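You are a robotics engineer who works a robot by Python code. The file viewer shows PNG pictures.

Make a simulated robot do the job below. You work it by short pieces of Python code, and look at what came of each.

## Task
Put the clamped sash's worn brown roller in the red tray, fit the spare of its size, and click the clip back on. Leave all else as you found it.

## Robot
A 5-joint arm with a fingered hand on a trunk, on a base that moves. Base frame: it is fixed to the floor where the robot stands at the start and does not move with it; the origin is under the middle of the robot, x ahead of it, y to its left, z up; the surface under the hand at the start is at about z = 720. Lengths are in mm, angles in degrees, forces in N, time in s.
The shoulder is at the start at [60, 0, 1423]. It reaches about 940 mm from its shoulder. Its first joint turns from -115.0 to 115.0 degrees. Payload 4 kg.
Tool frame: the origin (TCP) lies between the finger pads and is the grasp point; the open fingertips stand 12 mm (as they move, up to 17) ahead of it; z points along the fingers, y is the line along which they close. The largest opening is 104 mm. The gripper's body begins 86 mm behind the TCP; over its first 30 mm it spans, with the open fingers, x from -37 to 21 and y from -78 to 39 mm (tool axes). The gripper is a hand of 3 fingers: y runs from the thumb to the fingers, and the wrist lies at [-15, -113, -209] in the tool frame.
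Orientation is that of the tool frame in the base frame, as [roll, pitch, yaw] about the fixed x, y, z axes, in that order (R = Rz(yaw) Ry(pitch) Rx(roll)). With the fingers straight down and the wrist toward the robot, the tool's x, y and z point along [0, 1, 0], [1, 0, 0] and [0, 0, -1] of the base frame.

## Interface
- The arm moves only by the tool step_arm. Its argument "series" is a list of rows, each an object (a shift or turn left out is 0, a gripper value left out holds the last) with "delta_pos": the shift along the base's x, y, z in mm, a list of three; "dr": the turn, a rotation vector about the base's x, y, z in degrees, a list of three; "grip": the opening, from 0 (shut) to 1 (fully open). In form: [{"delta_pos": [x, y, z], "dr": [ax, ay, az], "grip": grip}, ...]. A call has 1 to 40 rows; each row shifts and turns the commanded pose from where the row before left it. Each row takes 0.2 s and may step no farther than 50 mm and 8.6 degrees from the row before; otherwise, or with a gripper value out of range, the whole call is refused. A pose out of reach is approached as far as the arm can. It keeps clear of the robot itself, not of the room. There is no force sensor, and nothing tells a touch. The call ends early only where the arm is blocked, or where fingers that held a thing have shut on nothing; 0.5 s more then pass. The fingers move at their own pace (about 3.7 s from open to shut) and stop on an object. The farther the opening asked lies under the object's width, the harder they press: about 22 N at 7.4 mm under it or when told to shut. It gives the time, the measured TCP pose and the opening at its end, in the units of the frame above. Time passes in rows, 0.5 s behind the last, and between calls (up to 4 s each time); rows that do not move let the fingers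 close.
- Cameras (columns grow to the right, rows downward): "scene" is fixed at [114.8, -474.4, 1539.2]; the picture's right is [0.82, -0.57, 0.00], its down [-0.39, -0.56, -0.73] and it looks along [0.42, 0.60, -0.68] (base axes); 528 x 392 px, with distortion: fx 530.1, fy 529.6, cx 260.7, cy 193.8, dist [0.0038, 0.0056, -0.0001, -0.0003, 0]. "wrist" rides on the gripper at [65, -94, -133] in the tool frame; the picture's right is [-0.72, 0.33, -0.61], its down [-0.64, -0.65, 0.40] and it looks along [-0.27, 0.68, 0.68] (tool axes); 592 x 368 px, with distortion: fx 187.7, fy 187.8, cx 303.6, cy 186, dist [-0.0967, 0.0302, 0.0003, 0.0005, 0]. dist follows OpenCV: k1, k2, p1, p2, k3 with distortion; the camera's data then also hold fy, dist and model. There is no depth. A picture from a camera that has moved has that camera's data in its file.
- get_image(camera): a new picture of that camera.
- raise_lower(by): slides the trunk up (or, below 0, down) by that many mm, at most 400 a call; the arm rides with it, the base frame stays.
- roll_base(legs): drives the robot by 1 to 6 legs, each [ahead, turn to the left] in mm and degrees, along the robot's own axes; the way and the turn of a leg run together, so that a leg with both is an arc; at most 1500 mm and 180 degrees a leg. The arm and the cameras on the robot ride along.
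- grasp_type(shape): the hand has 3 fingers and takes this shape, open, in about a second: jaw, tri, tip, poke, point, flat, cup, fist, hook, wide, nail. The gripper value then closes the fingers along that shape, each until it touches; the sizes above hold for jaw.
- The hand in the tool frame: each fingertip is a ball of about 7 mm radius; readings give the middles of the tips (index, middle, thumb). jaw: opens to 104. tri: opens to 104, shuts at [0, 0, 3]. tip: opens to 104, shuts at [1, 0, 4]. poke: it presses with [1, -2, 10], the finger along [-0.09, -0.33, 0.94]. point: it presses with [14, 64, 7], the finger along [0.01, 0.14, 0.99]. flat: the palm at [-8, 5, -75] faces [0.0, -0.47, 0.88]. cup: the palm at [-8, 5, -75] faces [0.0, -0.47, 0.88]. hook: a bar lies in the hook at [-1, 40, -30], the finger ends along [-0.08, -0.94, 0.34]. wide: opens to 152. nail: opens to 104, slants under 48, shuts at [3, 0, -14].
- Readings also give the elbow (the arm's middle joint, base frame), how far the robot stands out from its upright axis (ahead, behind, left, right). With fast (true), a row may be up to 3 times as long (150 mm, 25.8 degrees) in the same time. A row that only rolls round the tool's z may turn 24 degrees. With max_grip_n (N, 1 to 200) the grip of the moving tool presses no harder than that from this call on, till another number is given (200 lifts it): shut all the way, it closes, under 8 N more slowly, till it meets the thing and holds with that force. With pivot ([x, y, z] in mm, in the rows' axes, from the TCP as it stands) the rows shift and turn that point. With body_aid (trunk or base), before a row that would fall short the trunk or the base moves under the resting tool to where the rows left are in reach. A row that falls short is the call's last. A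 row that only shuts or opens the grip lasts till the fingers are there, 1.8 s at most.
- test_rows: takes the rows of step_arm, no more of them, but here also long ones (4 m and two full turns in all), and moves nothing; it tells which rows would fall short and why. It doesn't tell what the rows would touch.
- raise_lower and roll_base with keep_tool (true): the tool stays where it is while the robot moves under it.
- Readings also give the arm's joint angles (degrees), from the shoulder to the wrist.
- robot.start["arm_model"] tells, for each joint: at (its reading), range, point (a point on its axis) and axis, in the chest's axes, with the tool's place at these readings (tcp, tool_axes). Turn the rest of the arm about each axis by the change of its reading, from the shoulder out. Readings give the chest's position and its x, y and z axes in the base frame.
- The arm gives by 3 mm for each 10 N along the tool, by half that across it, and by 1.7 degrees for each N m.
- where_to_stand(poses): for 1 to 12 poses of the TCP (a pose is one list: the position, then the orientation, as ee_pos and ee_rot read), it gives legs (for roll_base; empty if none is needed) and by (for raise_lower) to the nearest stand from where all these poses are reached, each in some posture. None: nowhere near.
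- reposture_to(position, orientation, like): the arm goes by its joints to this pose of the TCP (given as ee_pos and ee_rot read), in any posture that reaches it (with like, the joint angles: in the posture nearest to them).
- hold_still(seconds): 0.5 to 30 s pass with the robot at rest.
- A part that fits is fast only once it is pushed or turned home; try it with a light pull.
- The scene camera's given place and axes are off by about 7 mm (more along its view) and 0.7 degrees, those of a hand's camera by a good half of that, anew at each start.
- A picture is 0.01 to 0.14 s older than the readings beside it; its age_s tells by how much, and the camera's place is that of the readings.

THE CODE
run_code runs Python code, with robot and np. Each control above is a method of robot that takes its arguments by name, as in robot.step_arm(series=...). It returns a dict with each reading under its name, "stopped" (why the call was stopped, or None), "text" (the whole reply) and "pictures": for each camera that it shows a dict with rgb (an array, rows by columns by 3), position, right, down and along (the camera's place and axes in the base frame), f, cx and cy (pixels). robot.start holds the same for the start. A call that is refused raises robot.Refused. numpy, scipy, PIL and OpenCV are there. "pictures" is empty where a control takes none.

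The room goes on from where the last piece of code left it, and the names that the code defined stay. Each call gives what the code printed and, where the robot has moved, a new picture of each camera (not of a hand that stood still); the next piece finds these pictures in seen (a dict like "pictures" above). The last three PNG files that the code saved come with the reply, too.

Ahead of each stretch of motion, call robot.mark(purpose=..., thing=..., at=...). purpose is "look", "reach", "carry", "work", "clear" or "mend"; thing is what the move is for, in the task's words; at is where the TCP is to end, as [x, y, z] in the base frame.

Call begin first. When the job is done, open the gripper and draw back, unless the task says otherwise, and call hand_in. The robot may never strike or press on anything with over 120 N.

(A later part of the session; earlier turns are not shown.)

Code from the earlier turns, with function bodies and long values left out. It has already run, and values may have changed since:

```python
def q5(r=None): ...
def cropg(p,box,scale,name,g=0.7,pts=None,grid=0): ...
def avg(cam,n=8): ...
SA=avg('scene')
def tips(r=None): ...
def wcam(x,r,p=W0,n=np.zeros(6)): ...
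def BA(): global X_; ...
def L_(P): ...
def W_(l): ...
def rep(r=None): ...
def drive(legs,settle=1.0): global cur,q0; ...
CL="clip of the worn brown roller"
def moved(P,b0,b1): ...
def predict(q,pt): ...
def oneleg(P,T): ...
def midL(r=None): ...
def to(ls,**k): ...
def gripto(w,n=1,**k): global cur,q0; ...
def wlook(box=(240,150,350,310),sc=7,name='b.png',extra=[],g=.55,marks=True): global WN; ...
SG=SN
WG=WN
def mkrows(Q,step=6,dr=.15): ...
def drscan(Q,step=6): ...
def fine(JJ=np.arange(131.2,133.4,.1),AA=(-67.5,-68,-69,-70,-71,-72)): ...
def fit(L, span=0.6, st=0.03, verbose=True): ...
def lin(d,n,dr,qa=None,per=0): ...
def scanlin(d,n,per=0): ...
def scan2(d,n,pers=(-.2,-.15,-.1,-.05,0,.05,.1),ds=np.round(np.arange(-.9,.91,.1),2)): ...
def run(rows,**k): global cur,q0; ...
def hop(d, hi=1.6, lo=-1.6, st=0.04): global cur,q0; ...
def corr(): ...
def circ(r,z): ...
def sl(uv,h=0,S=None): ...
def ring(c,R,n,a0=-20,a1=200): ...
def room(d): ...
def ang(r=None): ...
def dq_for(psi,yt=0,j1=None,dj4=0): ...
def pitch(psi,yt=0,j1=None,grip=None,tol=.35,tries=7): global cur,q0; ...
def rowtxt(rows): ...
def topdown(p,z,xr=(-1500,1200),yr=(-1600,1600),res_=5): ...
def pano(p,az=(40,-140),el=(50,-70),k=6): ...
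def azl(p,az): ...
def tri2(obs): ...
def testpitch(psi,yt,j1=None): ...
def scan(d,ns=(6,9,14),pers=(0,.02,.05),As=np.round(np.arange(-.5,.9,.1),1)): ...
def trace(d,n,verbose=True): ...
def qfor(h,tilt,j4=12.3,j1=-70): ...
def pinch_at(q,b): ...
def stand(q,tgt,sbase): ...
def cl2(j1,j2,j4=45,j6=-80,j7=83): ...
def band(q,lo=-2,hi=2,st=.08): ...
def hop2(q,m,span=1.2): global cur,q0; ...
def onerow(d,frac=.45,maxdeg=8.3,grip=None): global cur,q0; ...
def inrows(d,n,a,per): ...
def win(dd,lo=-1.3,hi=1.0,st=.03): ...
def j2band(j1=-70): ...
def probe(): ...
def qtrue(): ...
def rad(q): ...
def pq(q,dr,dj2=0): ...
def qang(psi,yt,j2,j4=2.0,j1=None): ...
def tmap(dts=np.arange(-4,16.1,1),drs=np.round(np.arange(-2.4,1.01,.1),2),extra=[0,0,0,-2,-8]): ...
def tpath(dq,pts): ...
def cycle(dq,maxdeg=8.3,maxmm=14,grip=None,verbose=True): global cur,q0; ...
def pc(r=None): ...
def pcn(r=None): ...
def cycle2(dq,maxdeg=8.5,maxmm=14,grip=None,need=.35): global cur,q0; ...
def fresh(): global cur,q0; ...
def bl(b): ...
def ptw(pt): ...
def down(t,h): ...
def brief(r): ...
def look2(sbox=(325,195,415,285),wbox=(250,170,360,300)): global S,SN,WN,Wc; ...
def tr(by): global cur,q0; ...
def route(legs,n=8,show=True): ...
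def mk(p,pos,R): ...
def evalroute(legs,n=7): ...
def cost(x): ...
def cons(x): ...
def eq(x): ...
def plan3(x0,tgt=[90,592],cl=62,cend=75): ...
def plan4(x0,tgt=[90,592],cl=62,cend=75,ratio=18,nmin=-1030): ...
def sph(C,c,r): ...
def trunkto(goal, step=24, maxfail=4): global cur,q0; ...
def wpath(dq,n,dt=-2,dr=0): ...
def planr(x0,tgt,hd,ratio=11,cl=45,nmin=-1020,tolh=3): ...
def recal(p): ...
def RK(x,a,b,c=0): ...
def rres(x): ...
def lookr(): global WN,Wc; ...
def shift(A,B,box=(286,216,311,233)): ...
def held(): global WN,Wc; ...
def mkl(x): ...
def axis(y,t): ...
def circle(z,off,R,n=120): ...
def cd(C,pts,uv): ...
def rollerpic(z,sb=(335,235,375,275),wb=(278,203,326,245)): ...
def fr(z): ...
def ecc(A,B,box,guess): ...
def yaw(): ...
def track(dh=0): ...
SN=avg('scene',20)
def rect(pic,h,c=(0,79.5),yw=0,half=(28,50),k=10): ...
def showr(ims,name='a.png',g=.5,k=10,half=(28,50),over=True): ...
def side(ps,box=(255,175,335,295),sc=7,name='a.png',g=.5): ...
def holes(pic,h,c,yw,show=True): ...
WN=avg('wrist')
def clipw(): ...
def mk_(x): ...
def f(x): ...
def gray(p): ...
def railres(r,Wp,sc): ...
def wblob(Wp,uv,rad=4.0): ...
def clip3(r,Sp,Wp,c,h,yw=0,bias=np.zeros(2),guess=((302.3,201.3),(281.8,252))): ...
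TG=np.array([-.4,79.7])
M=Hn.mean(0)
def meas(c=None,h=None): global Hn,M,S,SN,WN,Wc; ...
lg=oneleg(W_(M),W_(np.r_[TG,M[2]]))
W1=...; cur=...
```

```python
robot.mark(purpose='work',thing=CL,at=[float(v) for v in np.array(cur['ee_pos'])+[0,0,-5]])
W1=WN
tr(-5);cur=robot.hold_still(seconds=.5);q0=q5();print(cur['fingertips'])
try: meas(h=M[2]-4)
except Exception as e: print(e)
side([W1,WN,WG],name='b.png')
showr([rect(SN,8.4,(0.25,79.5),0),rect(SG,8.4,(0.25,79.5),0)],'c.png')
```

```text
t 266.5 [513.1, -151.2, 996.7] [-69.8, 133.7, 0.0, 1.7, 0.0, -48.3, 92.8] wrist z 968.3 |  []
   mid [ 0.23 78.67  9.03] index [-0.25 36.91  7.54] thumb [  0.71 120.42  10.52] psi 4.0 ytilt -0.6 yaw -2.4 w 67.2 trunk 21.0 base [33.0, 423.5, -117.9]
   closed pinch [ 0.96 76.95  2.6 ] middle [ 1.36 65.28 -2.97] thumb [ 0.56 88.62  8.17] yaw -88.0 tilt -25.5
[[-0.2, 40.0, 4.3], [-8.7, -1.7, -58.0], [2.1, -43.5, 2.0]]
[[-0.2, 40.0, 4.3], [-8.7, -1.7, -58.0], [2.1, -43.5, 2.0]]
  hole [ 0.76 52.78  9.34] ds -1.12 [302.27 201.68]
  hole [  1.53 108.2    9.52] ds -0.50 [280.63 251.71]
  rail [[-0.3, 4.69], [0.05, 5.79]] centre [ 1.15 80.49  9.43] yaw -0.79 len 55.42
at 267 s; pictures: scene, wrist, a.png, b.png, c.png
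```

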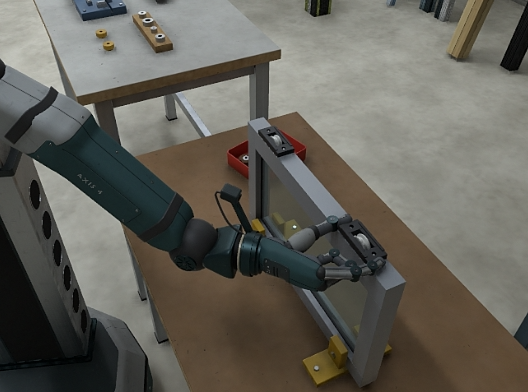

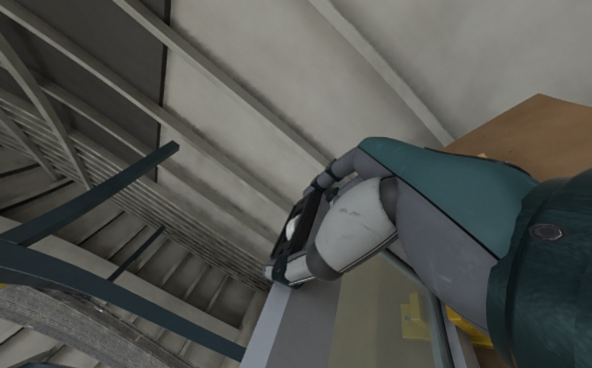

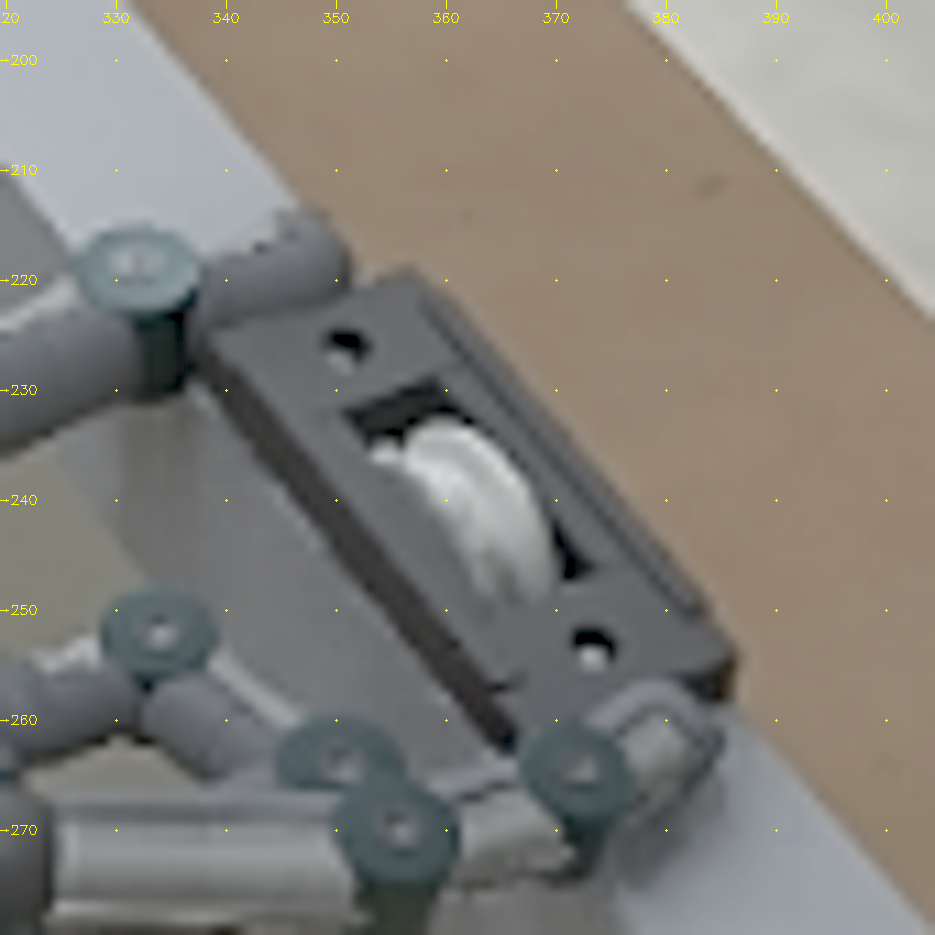

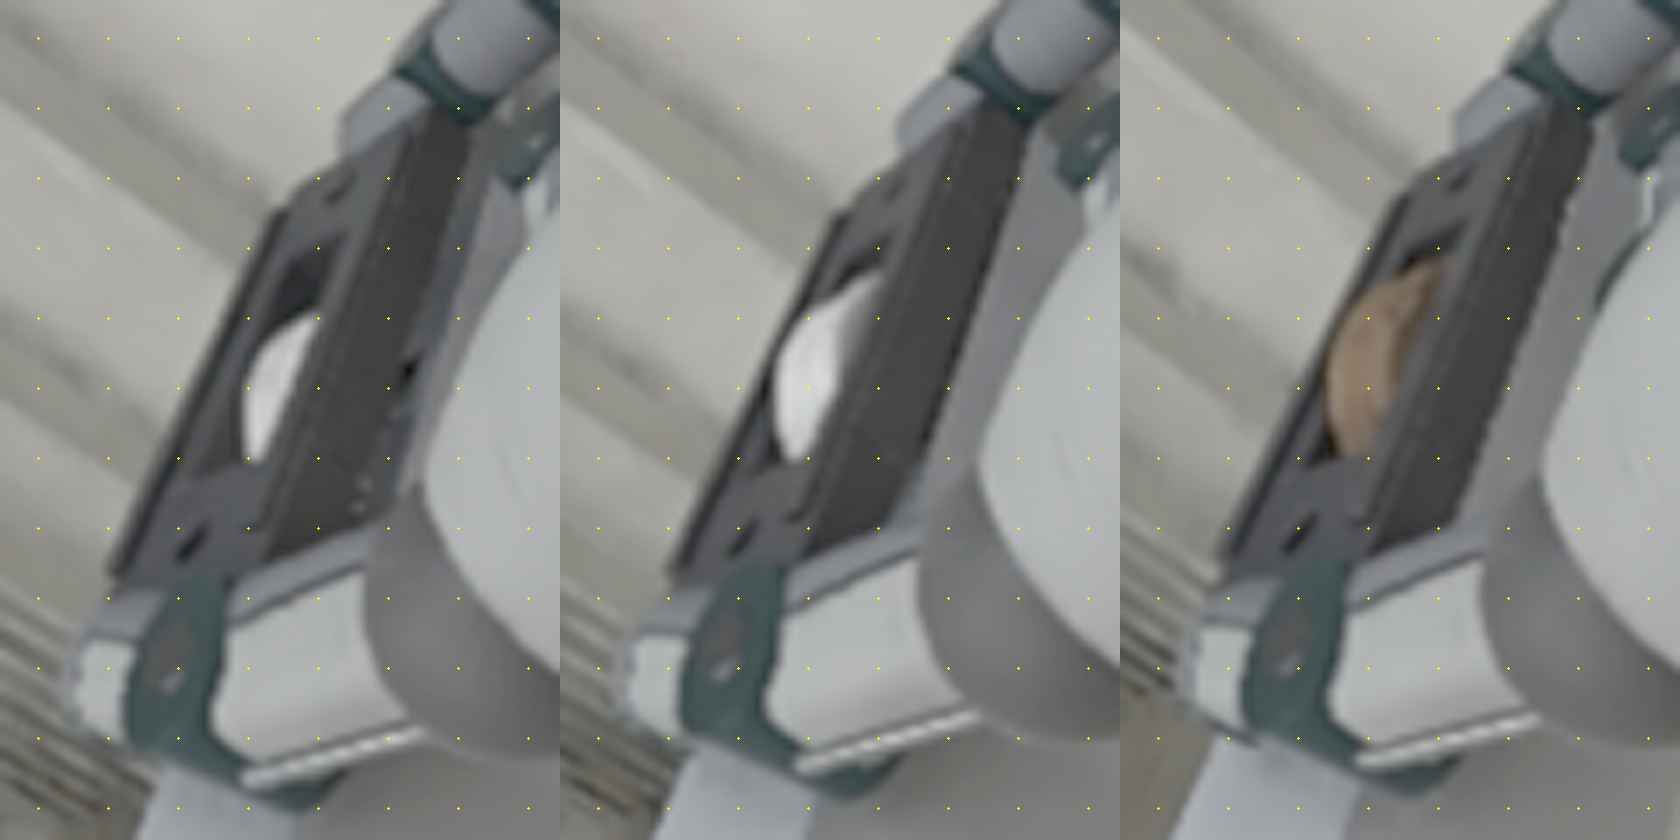

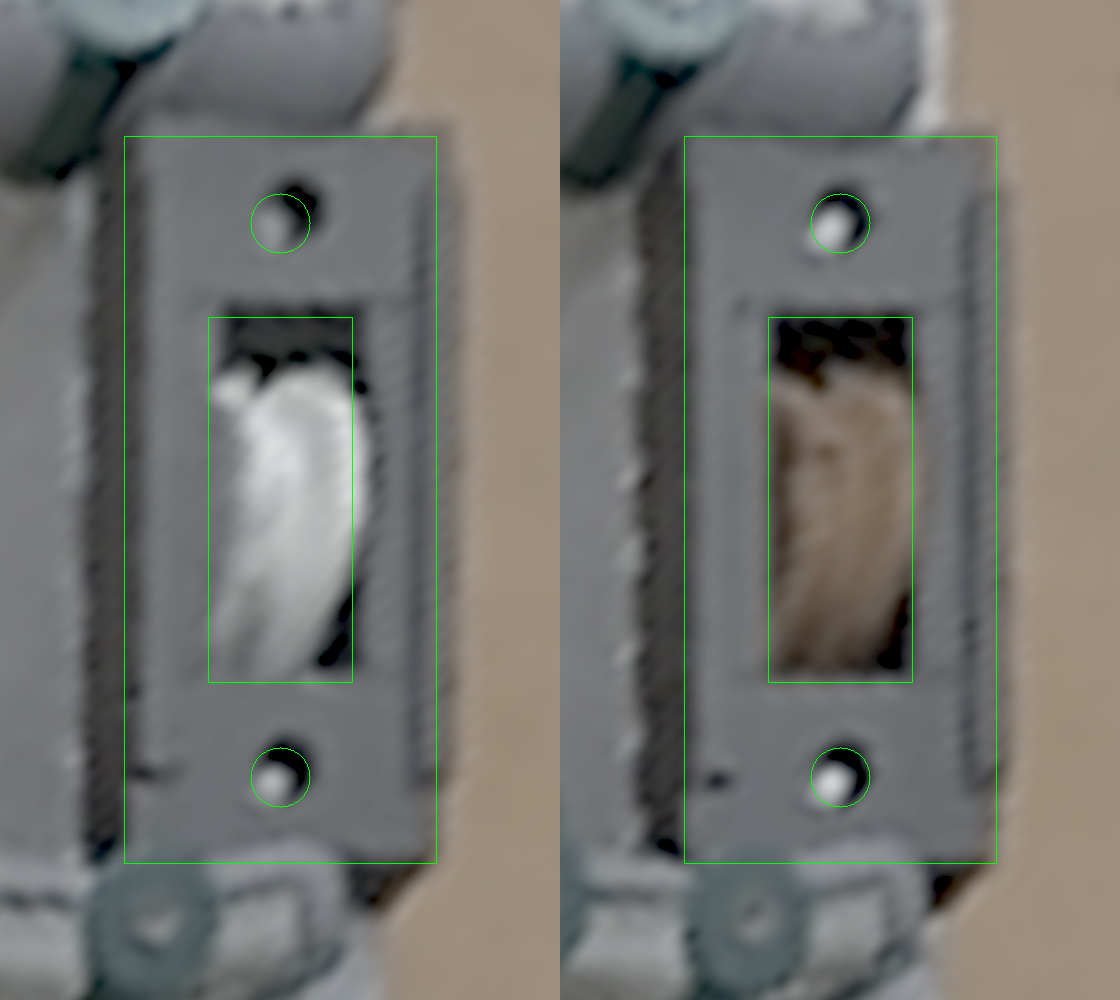

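```python
gripto(78)
cur=robot.hold_still(seconds=.5);q0=q5();print(cur['fingertips'])
def cmp():
    global SN,WN
    SN=avg('scene',24);WN=avg('wrist',12)
    for nm,box in [('far +n corner',(351,215,365,227)),('far hole',(345,222,356,231)),('+n rib near',(376,241,389,254)),('near hole',(367,249,379,257)),('-n side',(342,234,352,244)),('win far',(347,228,361,234))]:
        try: s_,c=ecc(SA,SN,box,np.zeros(2));print('  ',nm,s_.round(2),round(c,3))
        except Exception as e: print(nm,'fail')
    showr([rect(SN,8.4,(0.25,79.5),0),rect(SA,8.4,(0.25,79.5),0)],'c.png');side([WN,WG],name='b.png')
cmp()
```

```text
t 268.1 [512.7, -150.9, 996.2] [-69.8, 134.0, 0.0, 1.3, 0.0, -48.1, 92.7] wrist z 967.8 |  []
   mid [ 0.19 79.78  9.11] index [-0.61 33.73  8.22] thumb [  0.99 125.83  10.  ] psi 4.0 ytilt -0.6 yaw -2.4 w 77.5 trunk 21.0 base [33.0, 423.5, -117.9]
[[1.0, 43.4, 4.6], [-8.7, -1.7, -58.0], [2.0, -48.7, 2.5]]
[[0.3, 43.9, 4.3], [-8.7, -1.7, -58.0], [1.7, -47.6, 3.1]]
   far +n corner [ 0.42 -0.75] 0.966
far hole fail
   +n rib near [ 0.4  -0.47] 0.996
   near hole [0.01 0.02] 0.783
   -n side [4.28 4.62] 0.943
   win far [ 0.24 -0.56] 0.954
at 269 s; pictures: scene, wrist, c.png, b.png
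```

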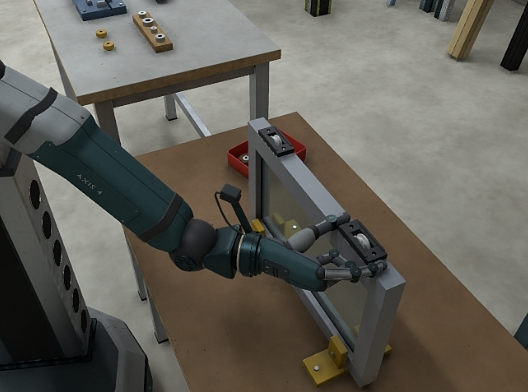

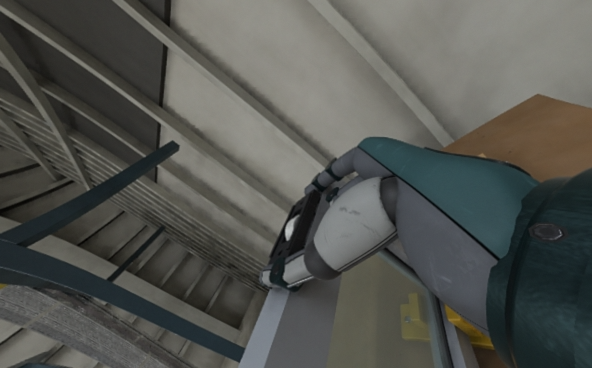

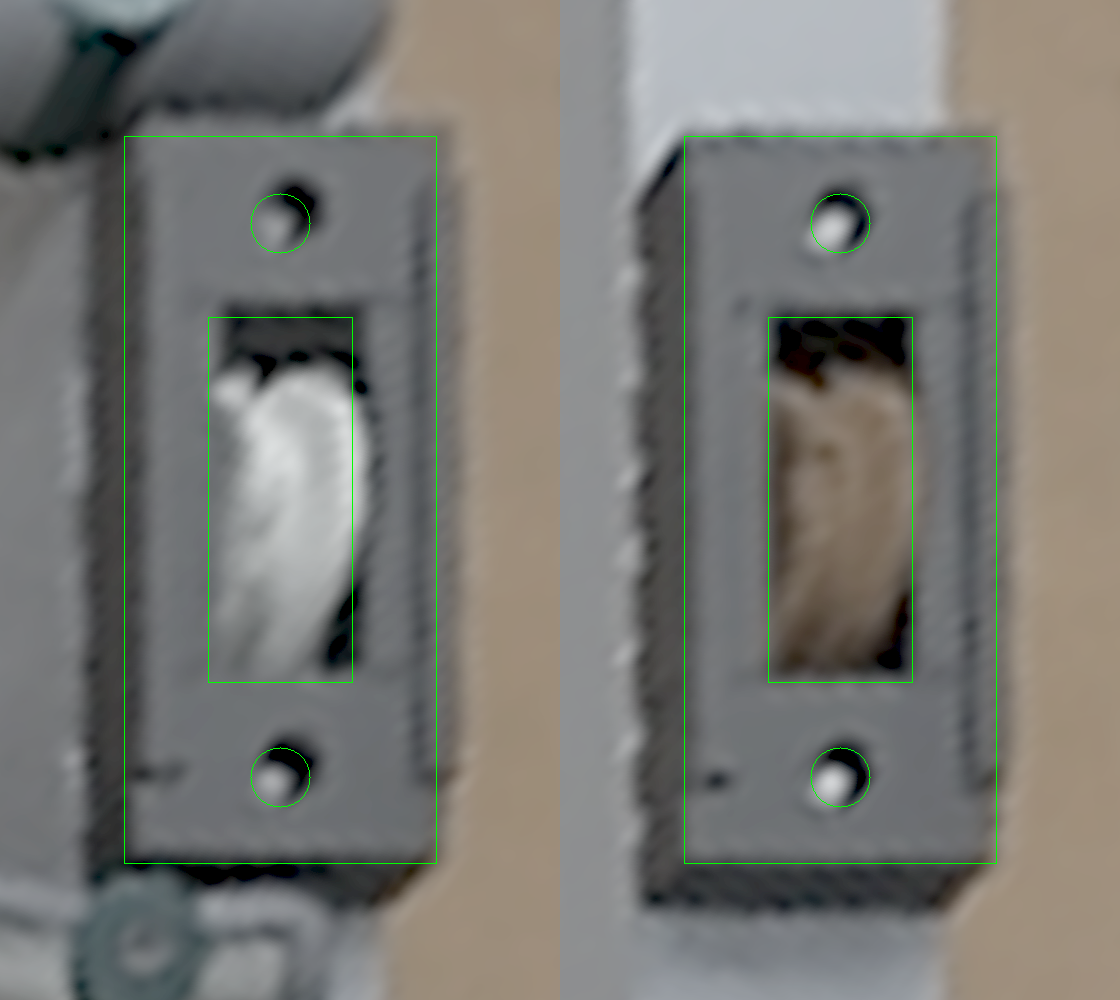

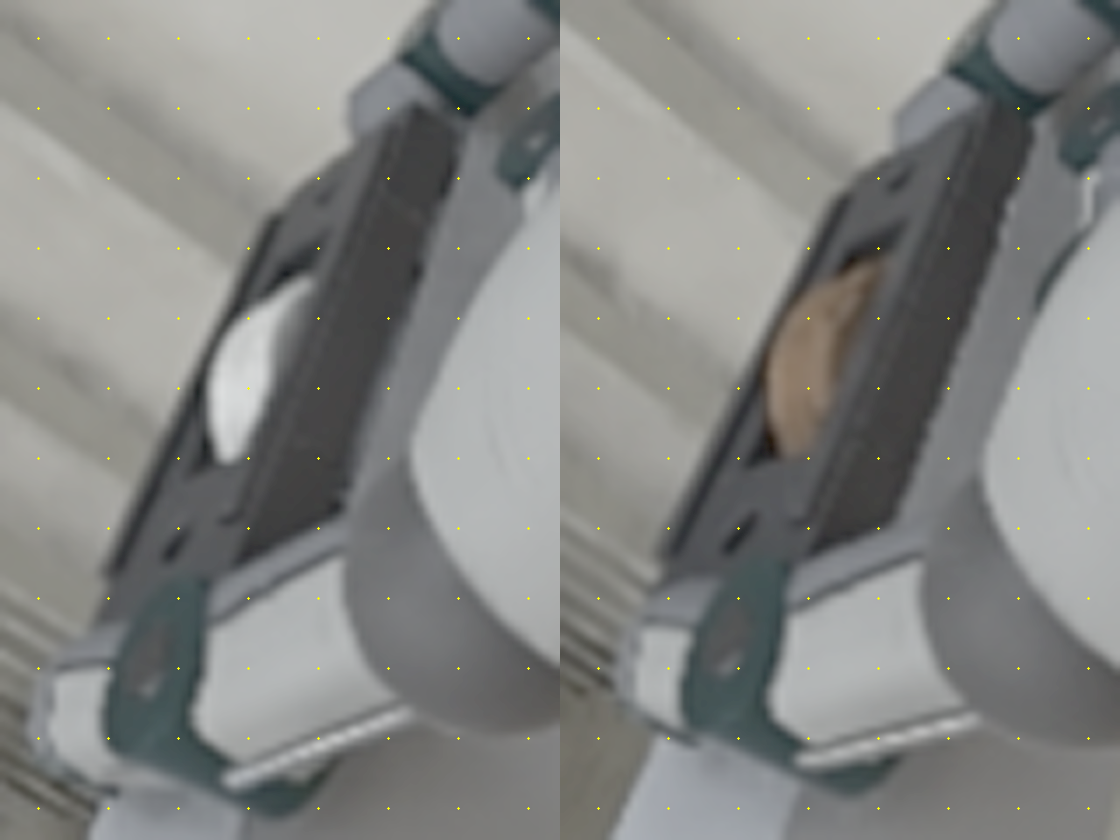

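```python
SUN=SN
robot.mark(purpose='work',thing=CL,at=[float(v) for v in np.array(cur['ee_pos'])+[0,0,-1]])
tr(3.2)
gripto(63,max_grip_n=16)
tr(-5)
cur=robot.hold_still(seconds=.5);q0=q5();rep();print(cur['fingertips'])
cmp()
```

```text
t 269.3 [513.6, -150.6, 996.3] [-69.8, 134.0, 0.0, 1.2, 0.0, -48.1, 92.7] wrist z 967.9 | the arm was blocked []
   mid [ 1.18 79.41  8.72] index [-0.04 33.68  7.6 ] thumb [  2.41 125.14   9.83] psi 4.0 ytilt -0.6 yaw -2.4 w 78.5 trunk 21.0 base [33.0, 423.5, -117.9]
   closed pinch [ 1.36 77.62  2.2 ] middle [ 1.76 65.95 -3.37] thumb [ 0.96 89.29  7.77] yaw -88.0 tilt -25.5
[[0.3, 43.9, 4.3], [-8.7, -1.7, -58.0], [1.7, -47.6, 3.1]]
t 270.4 [513.5, -150.6, 996.6] [-69.8, 134.1, 0.0, 1.0, 0.0, -47.9, 92.8] wrist z 968.2 |  []
   mid [ 1.01 80.31  8.52] index [-0.43 38.88  8.02] thumb [  2.44 121.73   9.02] psi 4.0 ytilt -0.6 yaw -2.4 w 69.2 trunk 21.0 base [33.0, 423.5, -117.9]
[[0.4, 38.7, 3.8], [-8.9, -2.4, -52.5], [0.6, -44.2, 3.3]]
t 271.0 [514.1, -149.8, 995.0] [-69.8, 134.3, 0.0, 0.3, 0.0, -47.6, 92.8] wrist z 965.7 |  []
   mid [ 1.29 80.78  8.46] index [ 0.58 39.44  7.13] thumb [  2.01 122.13   9.8 ] psi 4.2 ytilt -0.5 yaw -2.4 w 69.2 trunk 26.0 base [33.0, 423.5, -117.9]
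   closed pinch [ 1.75 78.48  0.91] middle [ 2.17 66.8  -4.63] thumb [ 1.33 90.16  6.46] yaw -87.9 tilt -25.4
[[1.0, 39.0, 4.4], [-7.2, -2.9, -58.6], [3.1, -43.7, 2.6]]
   mid [ 1.38 80.9   8.36] index [ 0.66 39.55  7.03] thumb [  2.09 122.24   9.7 ] psi 4.2 ytilt -0.5 yaw -2.4 w 69.2 trunk 26.0 base [33.0, 423.5, -117.9]
[[1.0, 39.0, 4.4], [-7.9, -1.4, -59.3], [3.1, -43.7, 2.6]]
   far +n corner [ 1.25 -0.59] 0.871
   far hole [-6.54 -4.3 ] 0.639
   +n rib near [-0.12 -0.62] 0.996
   near hole [-0.07 -0.07] 0.861
   -n side [4.42 5.11] 0.947
   win far [-0.16 -0.65] 0.949
at 272 s; pictures: scene, wrist, c.png, b.png
```

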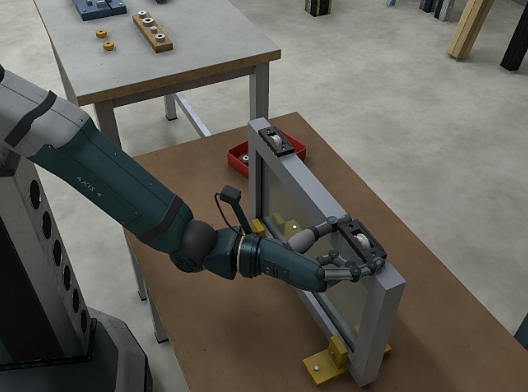

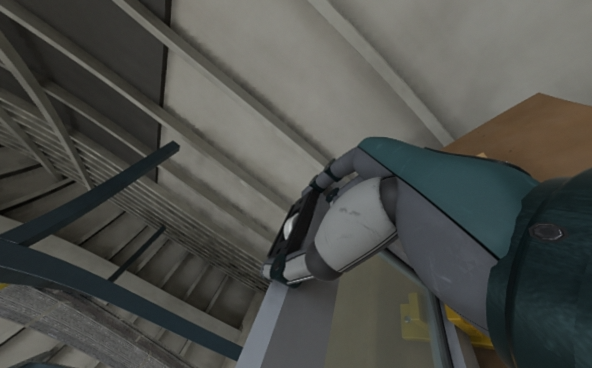

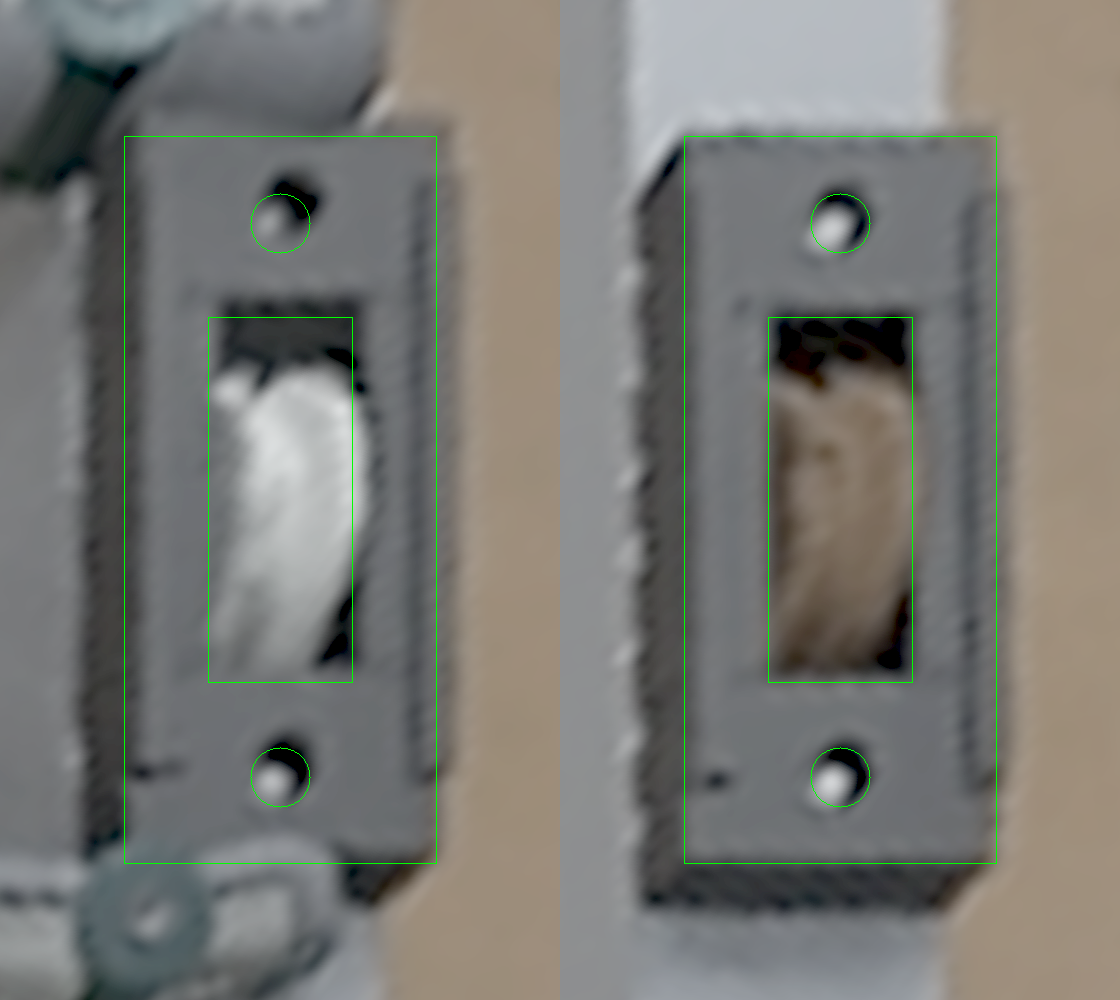

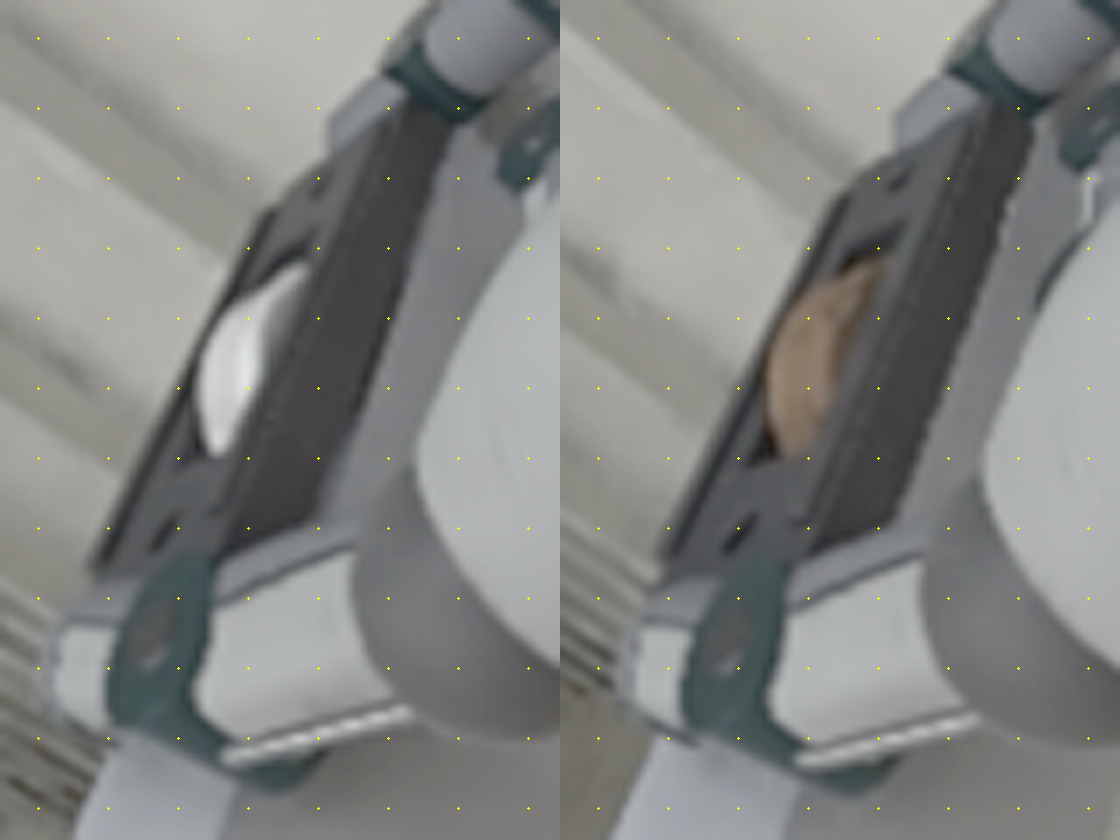

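```python
gripto(77)
if cur['gripper_width']>74: trunkto(17.5,maxfail=2)
print(cur['fingertips'],cur['stopped'])
```

```text
t 272.6 [512.9, -149.8, 994.2] [-69.8, 134.1, 0.0, 0.8, 0.0, -47.9, 92.7] wrist z 965.1 |  []
   mid [ 0.66 80.98  9.39] index [-0.04 35.93  7.91] thumb [  1.37 126.03  10.86] psi 4.0 ytilt -0.3 yaw -2.4 w 77.7 trunk 26.0 base [33.0, 423.5, -117.9]
[[2.4, 42.3, 5.2], [-7.9, -1.4, -59.3], [5.1, -47.8, 3.1]]
t 273.5 [513.2, -149.6, 998.7] [-69.8, 134.0, 0.0, 1.3, 0.0, -48.2, 92.7] wrist z 970.3 |  []
   mid [ 0.27 80.22  9.78] index [-1.72 35.36  9.45] thumb [  2.26 125.07  10.11] psi 3.9 ytilt -0.4 yaw -2.4 w 75.0 trunk 17.0 base [33.0, 423.5, -117.9]
[[-0.3, 43.2, 3.1], [-8.2, -4.1, -48.2], [-0.3, -46.6, 3.4]] None
at 274 s; pictures: scene, wrist
```

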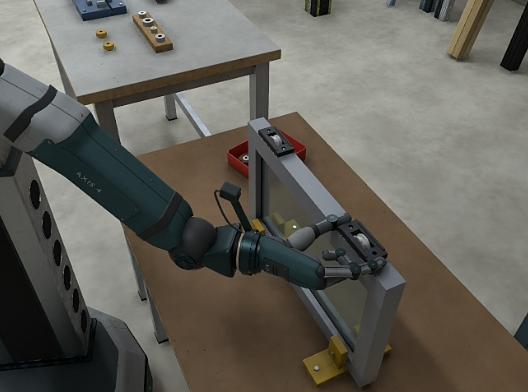

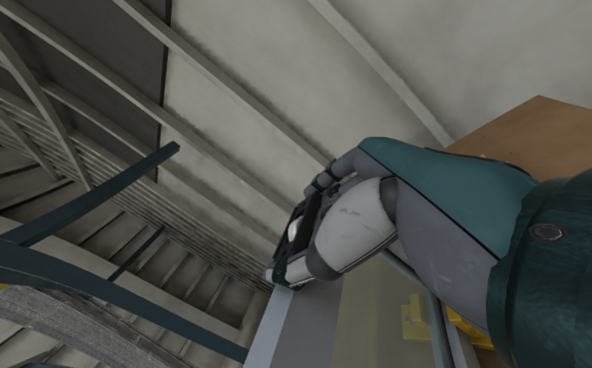

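```python
fresh();cmp();print(railres(cur,WN,79.5),cur['fingertips'])
Wc=wcam(X_,cur,WN);cropg(Wc,(255,175,345,305),8,'a.png',.5,grid=10,pts=[[t] for t in tips()])
```

```text
t 274.0 [513.0, -149.7, 998.8] [-69.8, 134.0, 0.0, 1.3, 0.0, -48.2, 92.7] wrist z 970.4 |  []
   mid [ 0.19 78.78  9.83] index [-1.13 32.3   9.69] thumb [  1.5  125.27   9.97] psi 3.9 ytilt -0.4 yaw -2.4 w 76.0 trunk 17.0 base [33.0, 423.5, -117.9]
   far +n corner [ 0.08 -0.44] 0.965
   far hole [ 5.99 -3.03] 0.435
   +n rib near [ 0.73 -0.34] 0.994
   near hole [0.2  0.02] 0.709
   -n side [0.09 0.05] 0.948
   win far [ 0.09 -0.44] 0.975
[(np.float64(-0.8434093480387765), np.float64(4.519258090012137)), (np.float64(-0.5637859889654109), np.float64(6.273149546046554))] [[-0.2, 46.1, 4.0], [-8.2, -4.1, -48.2], [-0.5, -46.9, 2.8]]
at 274 s; pictures: scene, wrist, c.png, b.png, a.png
```

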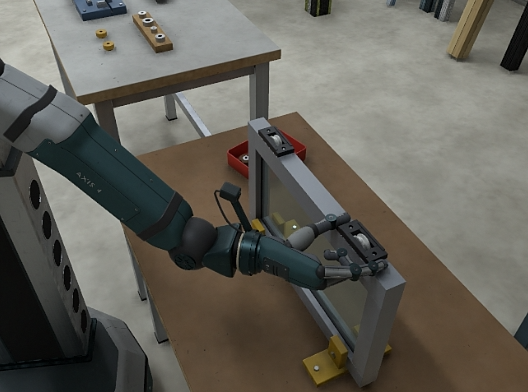

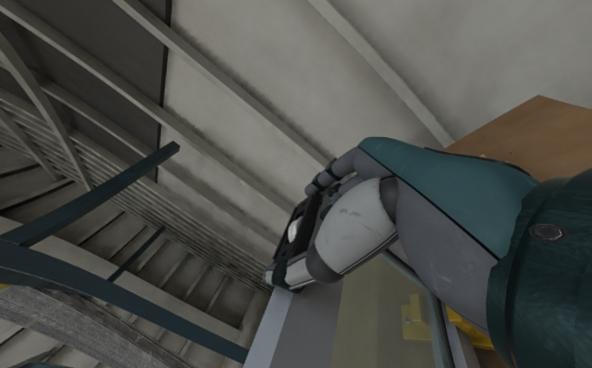

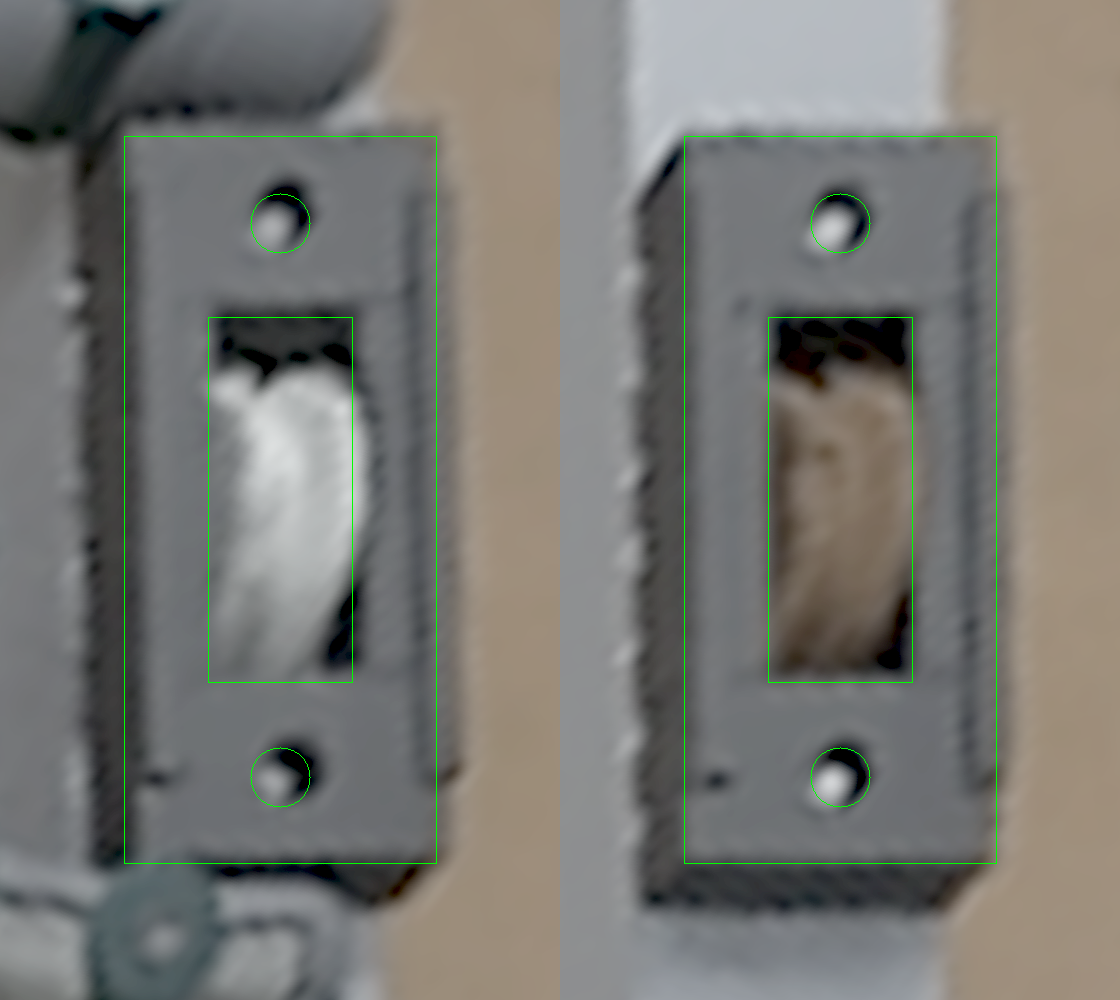

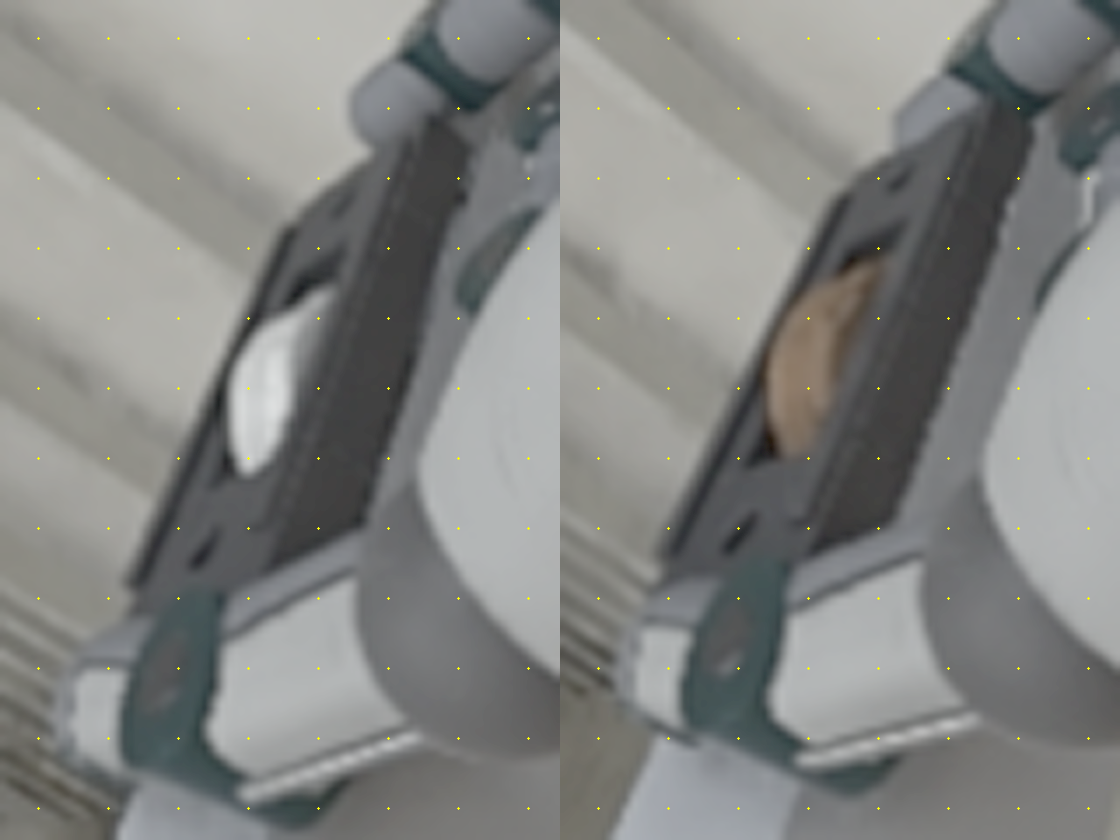

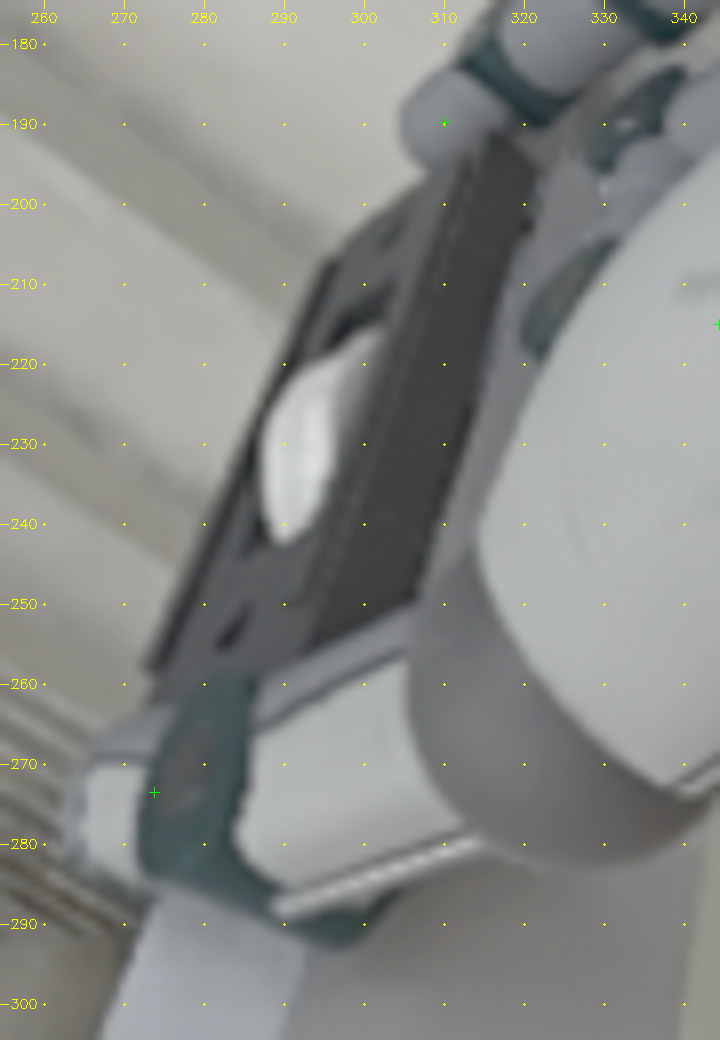

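```python
trunkto(14.8,maxfail=2)
if cur['trunk travel left (down, up)'][1]<=15.5:
    gripto(64,max_grip_n=22)
    cur=robot.hold_still(seconds=.5);q0=q5();rep();print(cur['fingertips']);cmp()
    tr(-4.5)
    cur=robot.hold_still(seconds=.5);q0=q5();rep();print(cur['fingertips'])
cmp()
```

```text
t 274.7 [513.7, -150.4, 1000.4] [-69.8, 134.0, 0.0, 1.2, 0.0, -48.1, 92.7] wrist z 972.0 |  []
   mid [ 0.9  78.85 11.63] index [-0.5  33.02 11.68] thumb [  2.3  124.68  11.57] psi 3.9 ytilt -0.4 yaw -2.4 w 75.0 trunk 15.0 base [33.0, 423.5, -117.9]
t 275.8 [513.8, -150.3, 1004.3] [-69.8, 134.3, 0.0, 0.3, 0.0, -47.6, 92.8] wrist z 974.9 |  []
   mid [-1.6  80.35 18.81] index [-1.83 64.31 16.95] thumb [-1.37 96.4  20.68] psi 4.1 ytilt -0.3 yaw -2.4 w 35.1 trunk 15.0 base [33.1, 423.5, -117.9]
[[1.5, 13.7, 1.2], [-8.2, -3.4, -53.5], [5.1, -18.4, 0.6]]
   mid [ 2.11 76.61 18.95] index [ 1.16 44.93 17.4 ] thumb [  3.06 108.29  20.5 ] psi 4.0 ytilt -0.4 yaw -2.3 w 45.2 trunk 15.0 base [33.0, 423.4, -117.9]
[[1.1, 32.0, 4.0], [-8.3, -3.2, -56.6], [3.8, -31.4, 3.6]]
   far +n corner [-2.49 -2.98] 0.925
   far hole [ 1.26 -5.36] 0.554
   +n rib near [-0.24 -1.03] 0.944
   near hole [-6.35  6.07] 0.413
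   -n side [3.26 4.28] 0.966
   win far [-2.15 -7.66] 0.786
t 277.1 [514.5, -152.3, 1003.8] [-69.8, 134.3, 0.0, 0.0, 0.0, -47.5, 92.7] wrist z 973.4 |  []
   mid [ 1.61 75.05 18.23] index [ 0.94 46.66 16.12] thumb [  2.27 103.44  20.33] psi 4.3 ytilt -0.2 yaw -2.4 w 42.7 trunk 20.0 base [33.0, 423.5, -117.9]
   closed pinch [ 2.54 76.04  9.72] middle [ 2.97 64.33  4.24] thumb [ 2.11 87.75 15.2 ] yaw -87.9 tilt -25.1
[[1.0, 29.4, 3.6], [-7.4, -3.7, -49.5], [5.1, -27.4, 2.9]]
   mid [ 1.98 76.85 17.99] index [ 1.63 49.85 15.71] thumb [  2.32 103.86  20.28] psi 4.2 ytilt -0.1 yaw -2.4 w 41.2 trunk 20.0 base [33.0, 423.5, -117.9]
[[0.5, 26.6, 4.1], [-7.4, -3.7, -49.5], [5.1, -27.4, 2.9]]
   far +n corner [-1.29 -2.02] 0.92
   far hole [ 2.87 -4.15] 0.577
   +n rib near [1.33 1.07] 0.957
near hole fail
   -n side [2.79 3.7 ] 0.947
   win far [-0.5  -6.45] 0.747
at 278 s; pictures: scene, wrist, c.png, b.png
```

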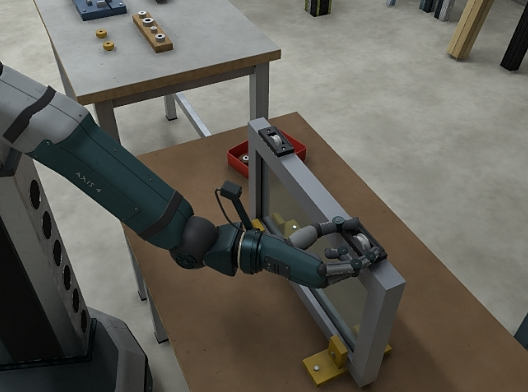

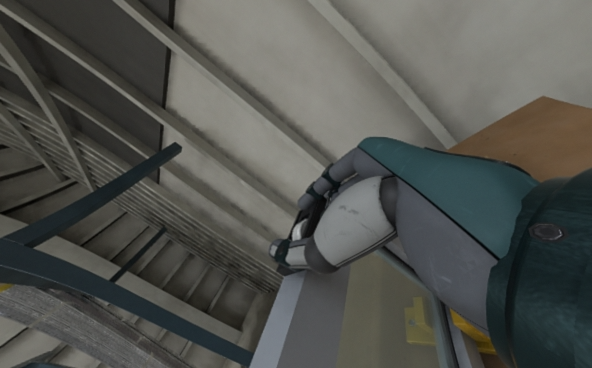

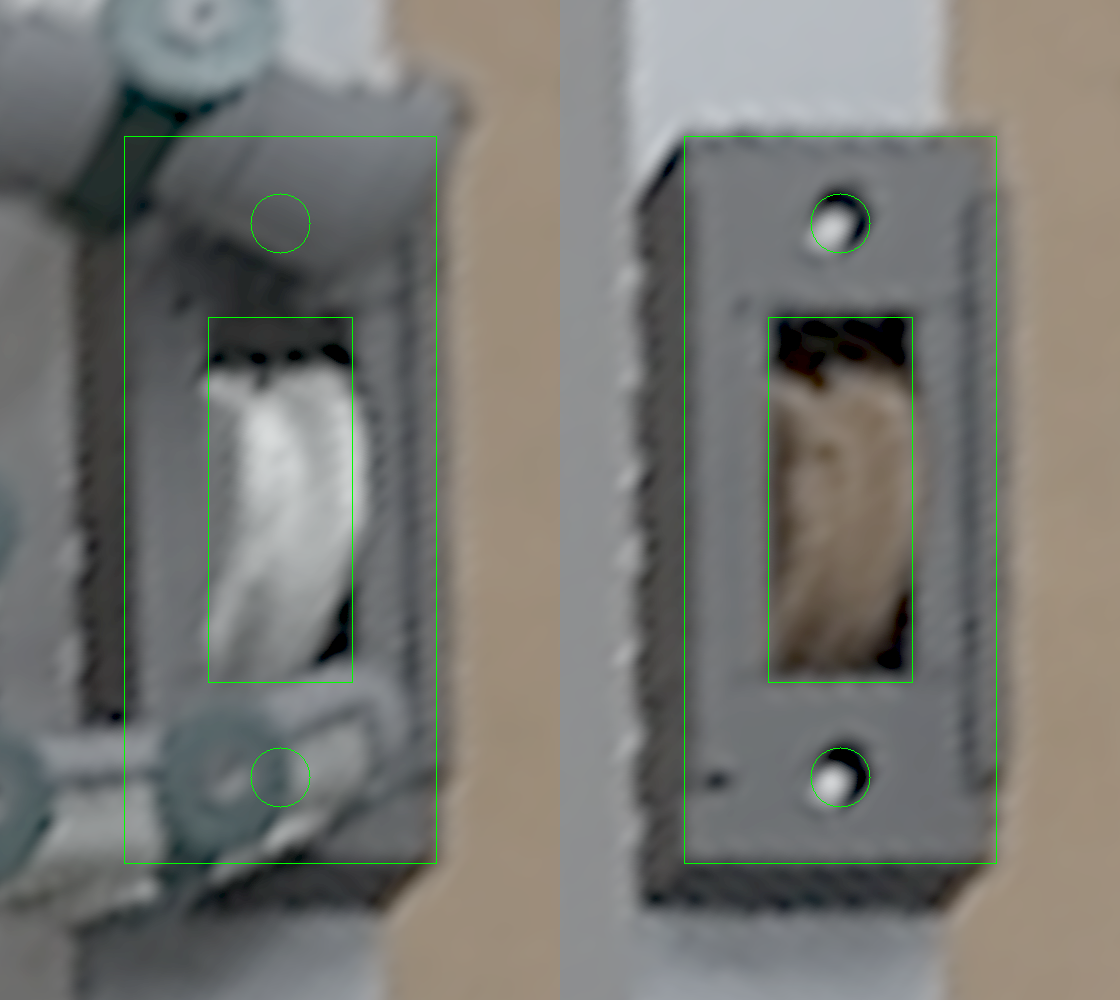

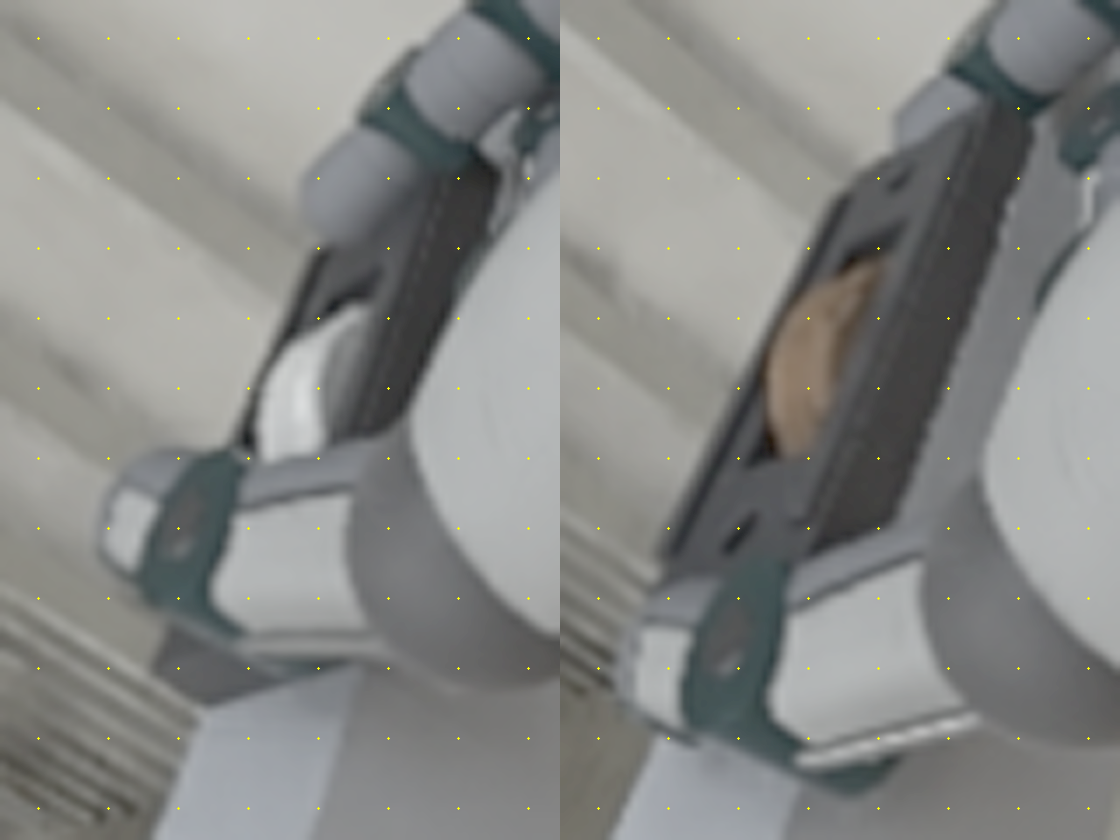

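```python
SPRESS=SN
trunkto(4,maxfail=2)
if midL()[2]>21.5: gripto(80)
cur=robot.hold_still(seconds=.5);q0=q5();rep();print(cur['fingertips'])
cmp()
box=(325,210,395,272)
def dif(A,B): 
    a=A['rgb'].astype(float);b=B['rgb'].astype(float);k=np.median(a[200:240,400:420])/np.median(b[200:240,400:420]);return dict(rgb=np.clip(64+2*(b*k-a),0,255).astype(np.uint8))
side([dif(SA,SUN),dif(SA,SPRESS),dif(SA,SN)],box=box,sc=8,name='a.png')
```

```text
t 278.6 [512.9, -150.5, 1012.0] [-69.8, 134.0, 0.0, 1.3, 0.0, -48.1, 92.7] wrist z 983.5 |  []
   mid [ 0.22 78.12 23.69] index [-0.71 43.78 23.11] thumb [  1.16 112.46  24.27] psi 4.0 ytilt -0.5 yaw -2.4 w 52.7 trunk 4.0 base [33.0, 423.5, -117.9]
t 279.2 [512.9, -150.5, 1012.1] [-69.8, 134.0, 0.0, 1.3, 0.0, -48.1, 92.7] wrist z 983.6 |  []
   mid [ 0.01 77.63 23.67] index [-1.37 30.7  23.48] thumb [  1.39 124.56  23.86] psi 4.0 ytilt -0.5 yaw -2.4 w 82.2 trunk 4.0 base [33.0, 423.5, -117.9]
[[0.4, 46.9, 3.8], [-9.6, -3.8, -46.7], [0.0, -47.0, 2.7]]
   mid [ 0.2  78.12 23.89] index [-1.39 30.8  23.58] thumb [  1.8  125.44  24.19] psi 4.0 ytilt -0.5 yaw -2.4 w 82.1 trunk 4.0 base [33.0, 423.5, -117.9]
[[0.4, 46.9, 3.8], [-9.6, -3.8, -46.7], [0.2, -47.8, 3.1]]
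   far +n corner [-0.41 -0.11] 0.976
   far hole [-0.1  -0.11] 0.878
   +n rib near [-0.4  -0.86] 0.986
near hole fail
   -n side [-2.17 -2.31] 0.95
   win far [ 0.07 -0.43] 0.868
at 280 s; pictures: scene, wrist, c.png, b.png, a.png
```

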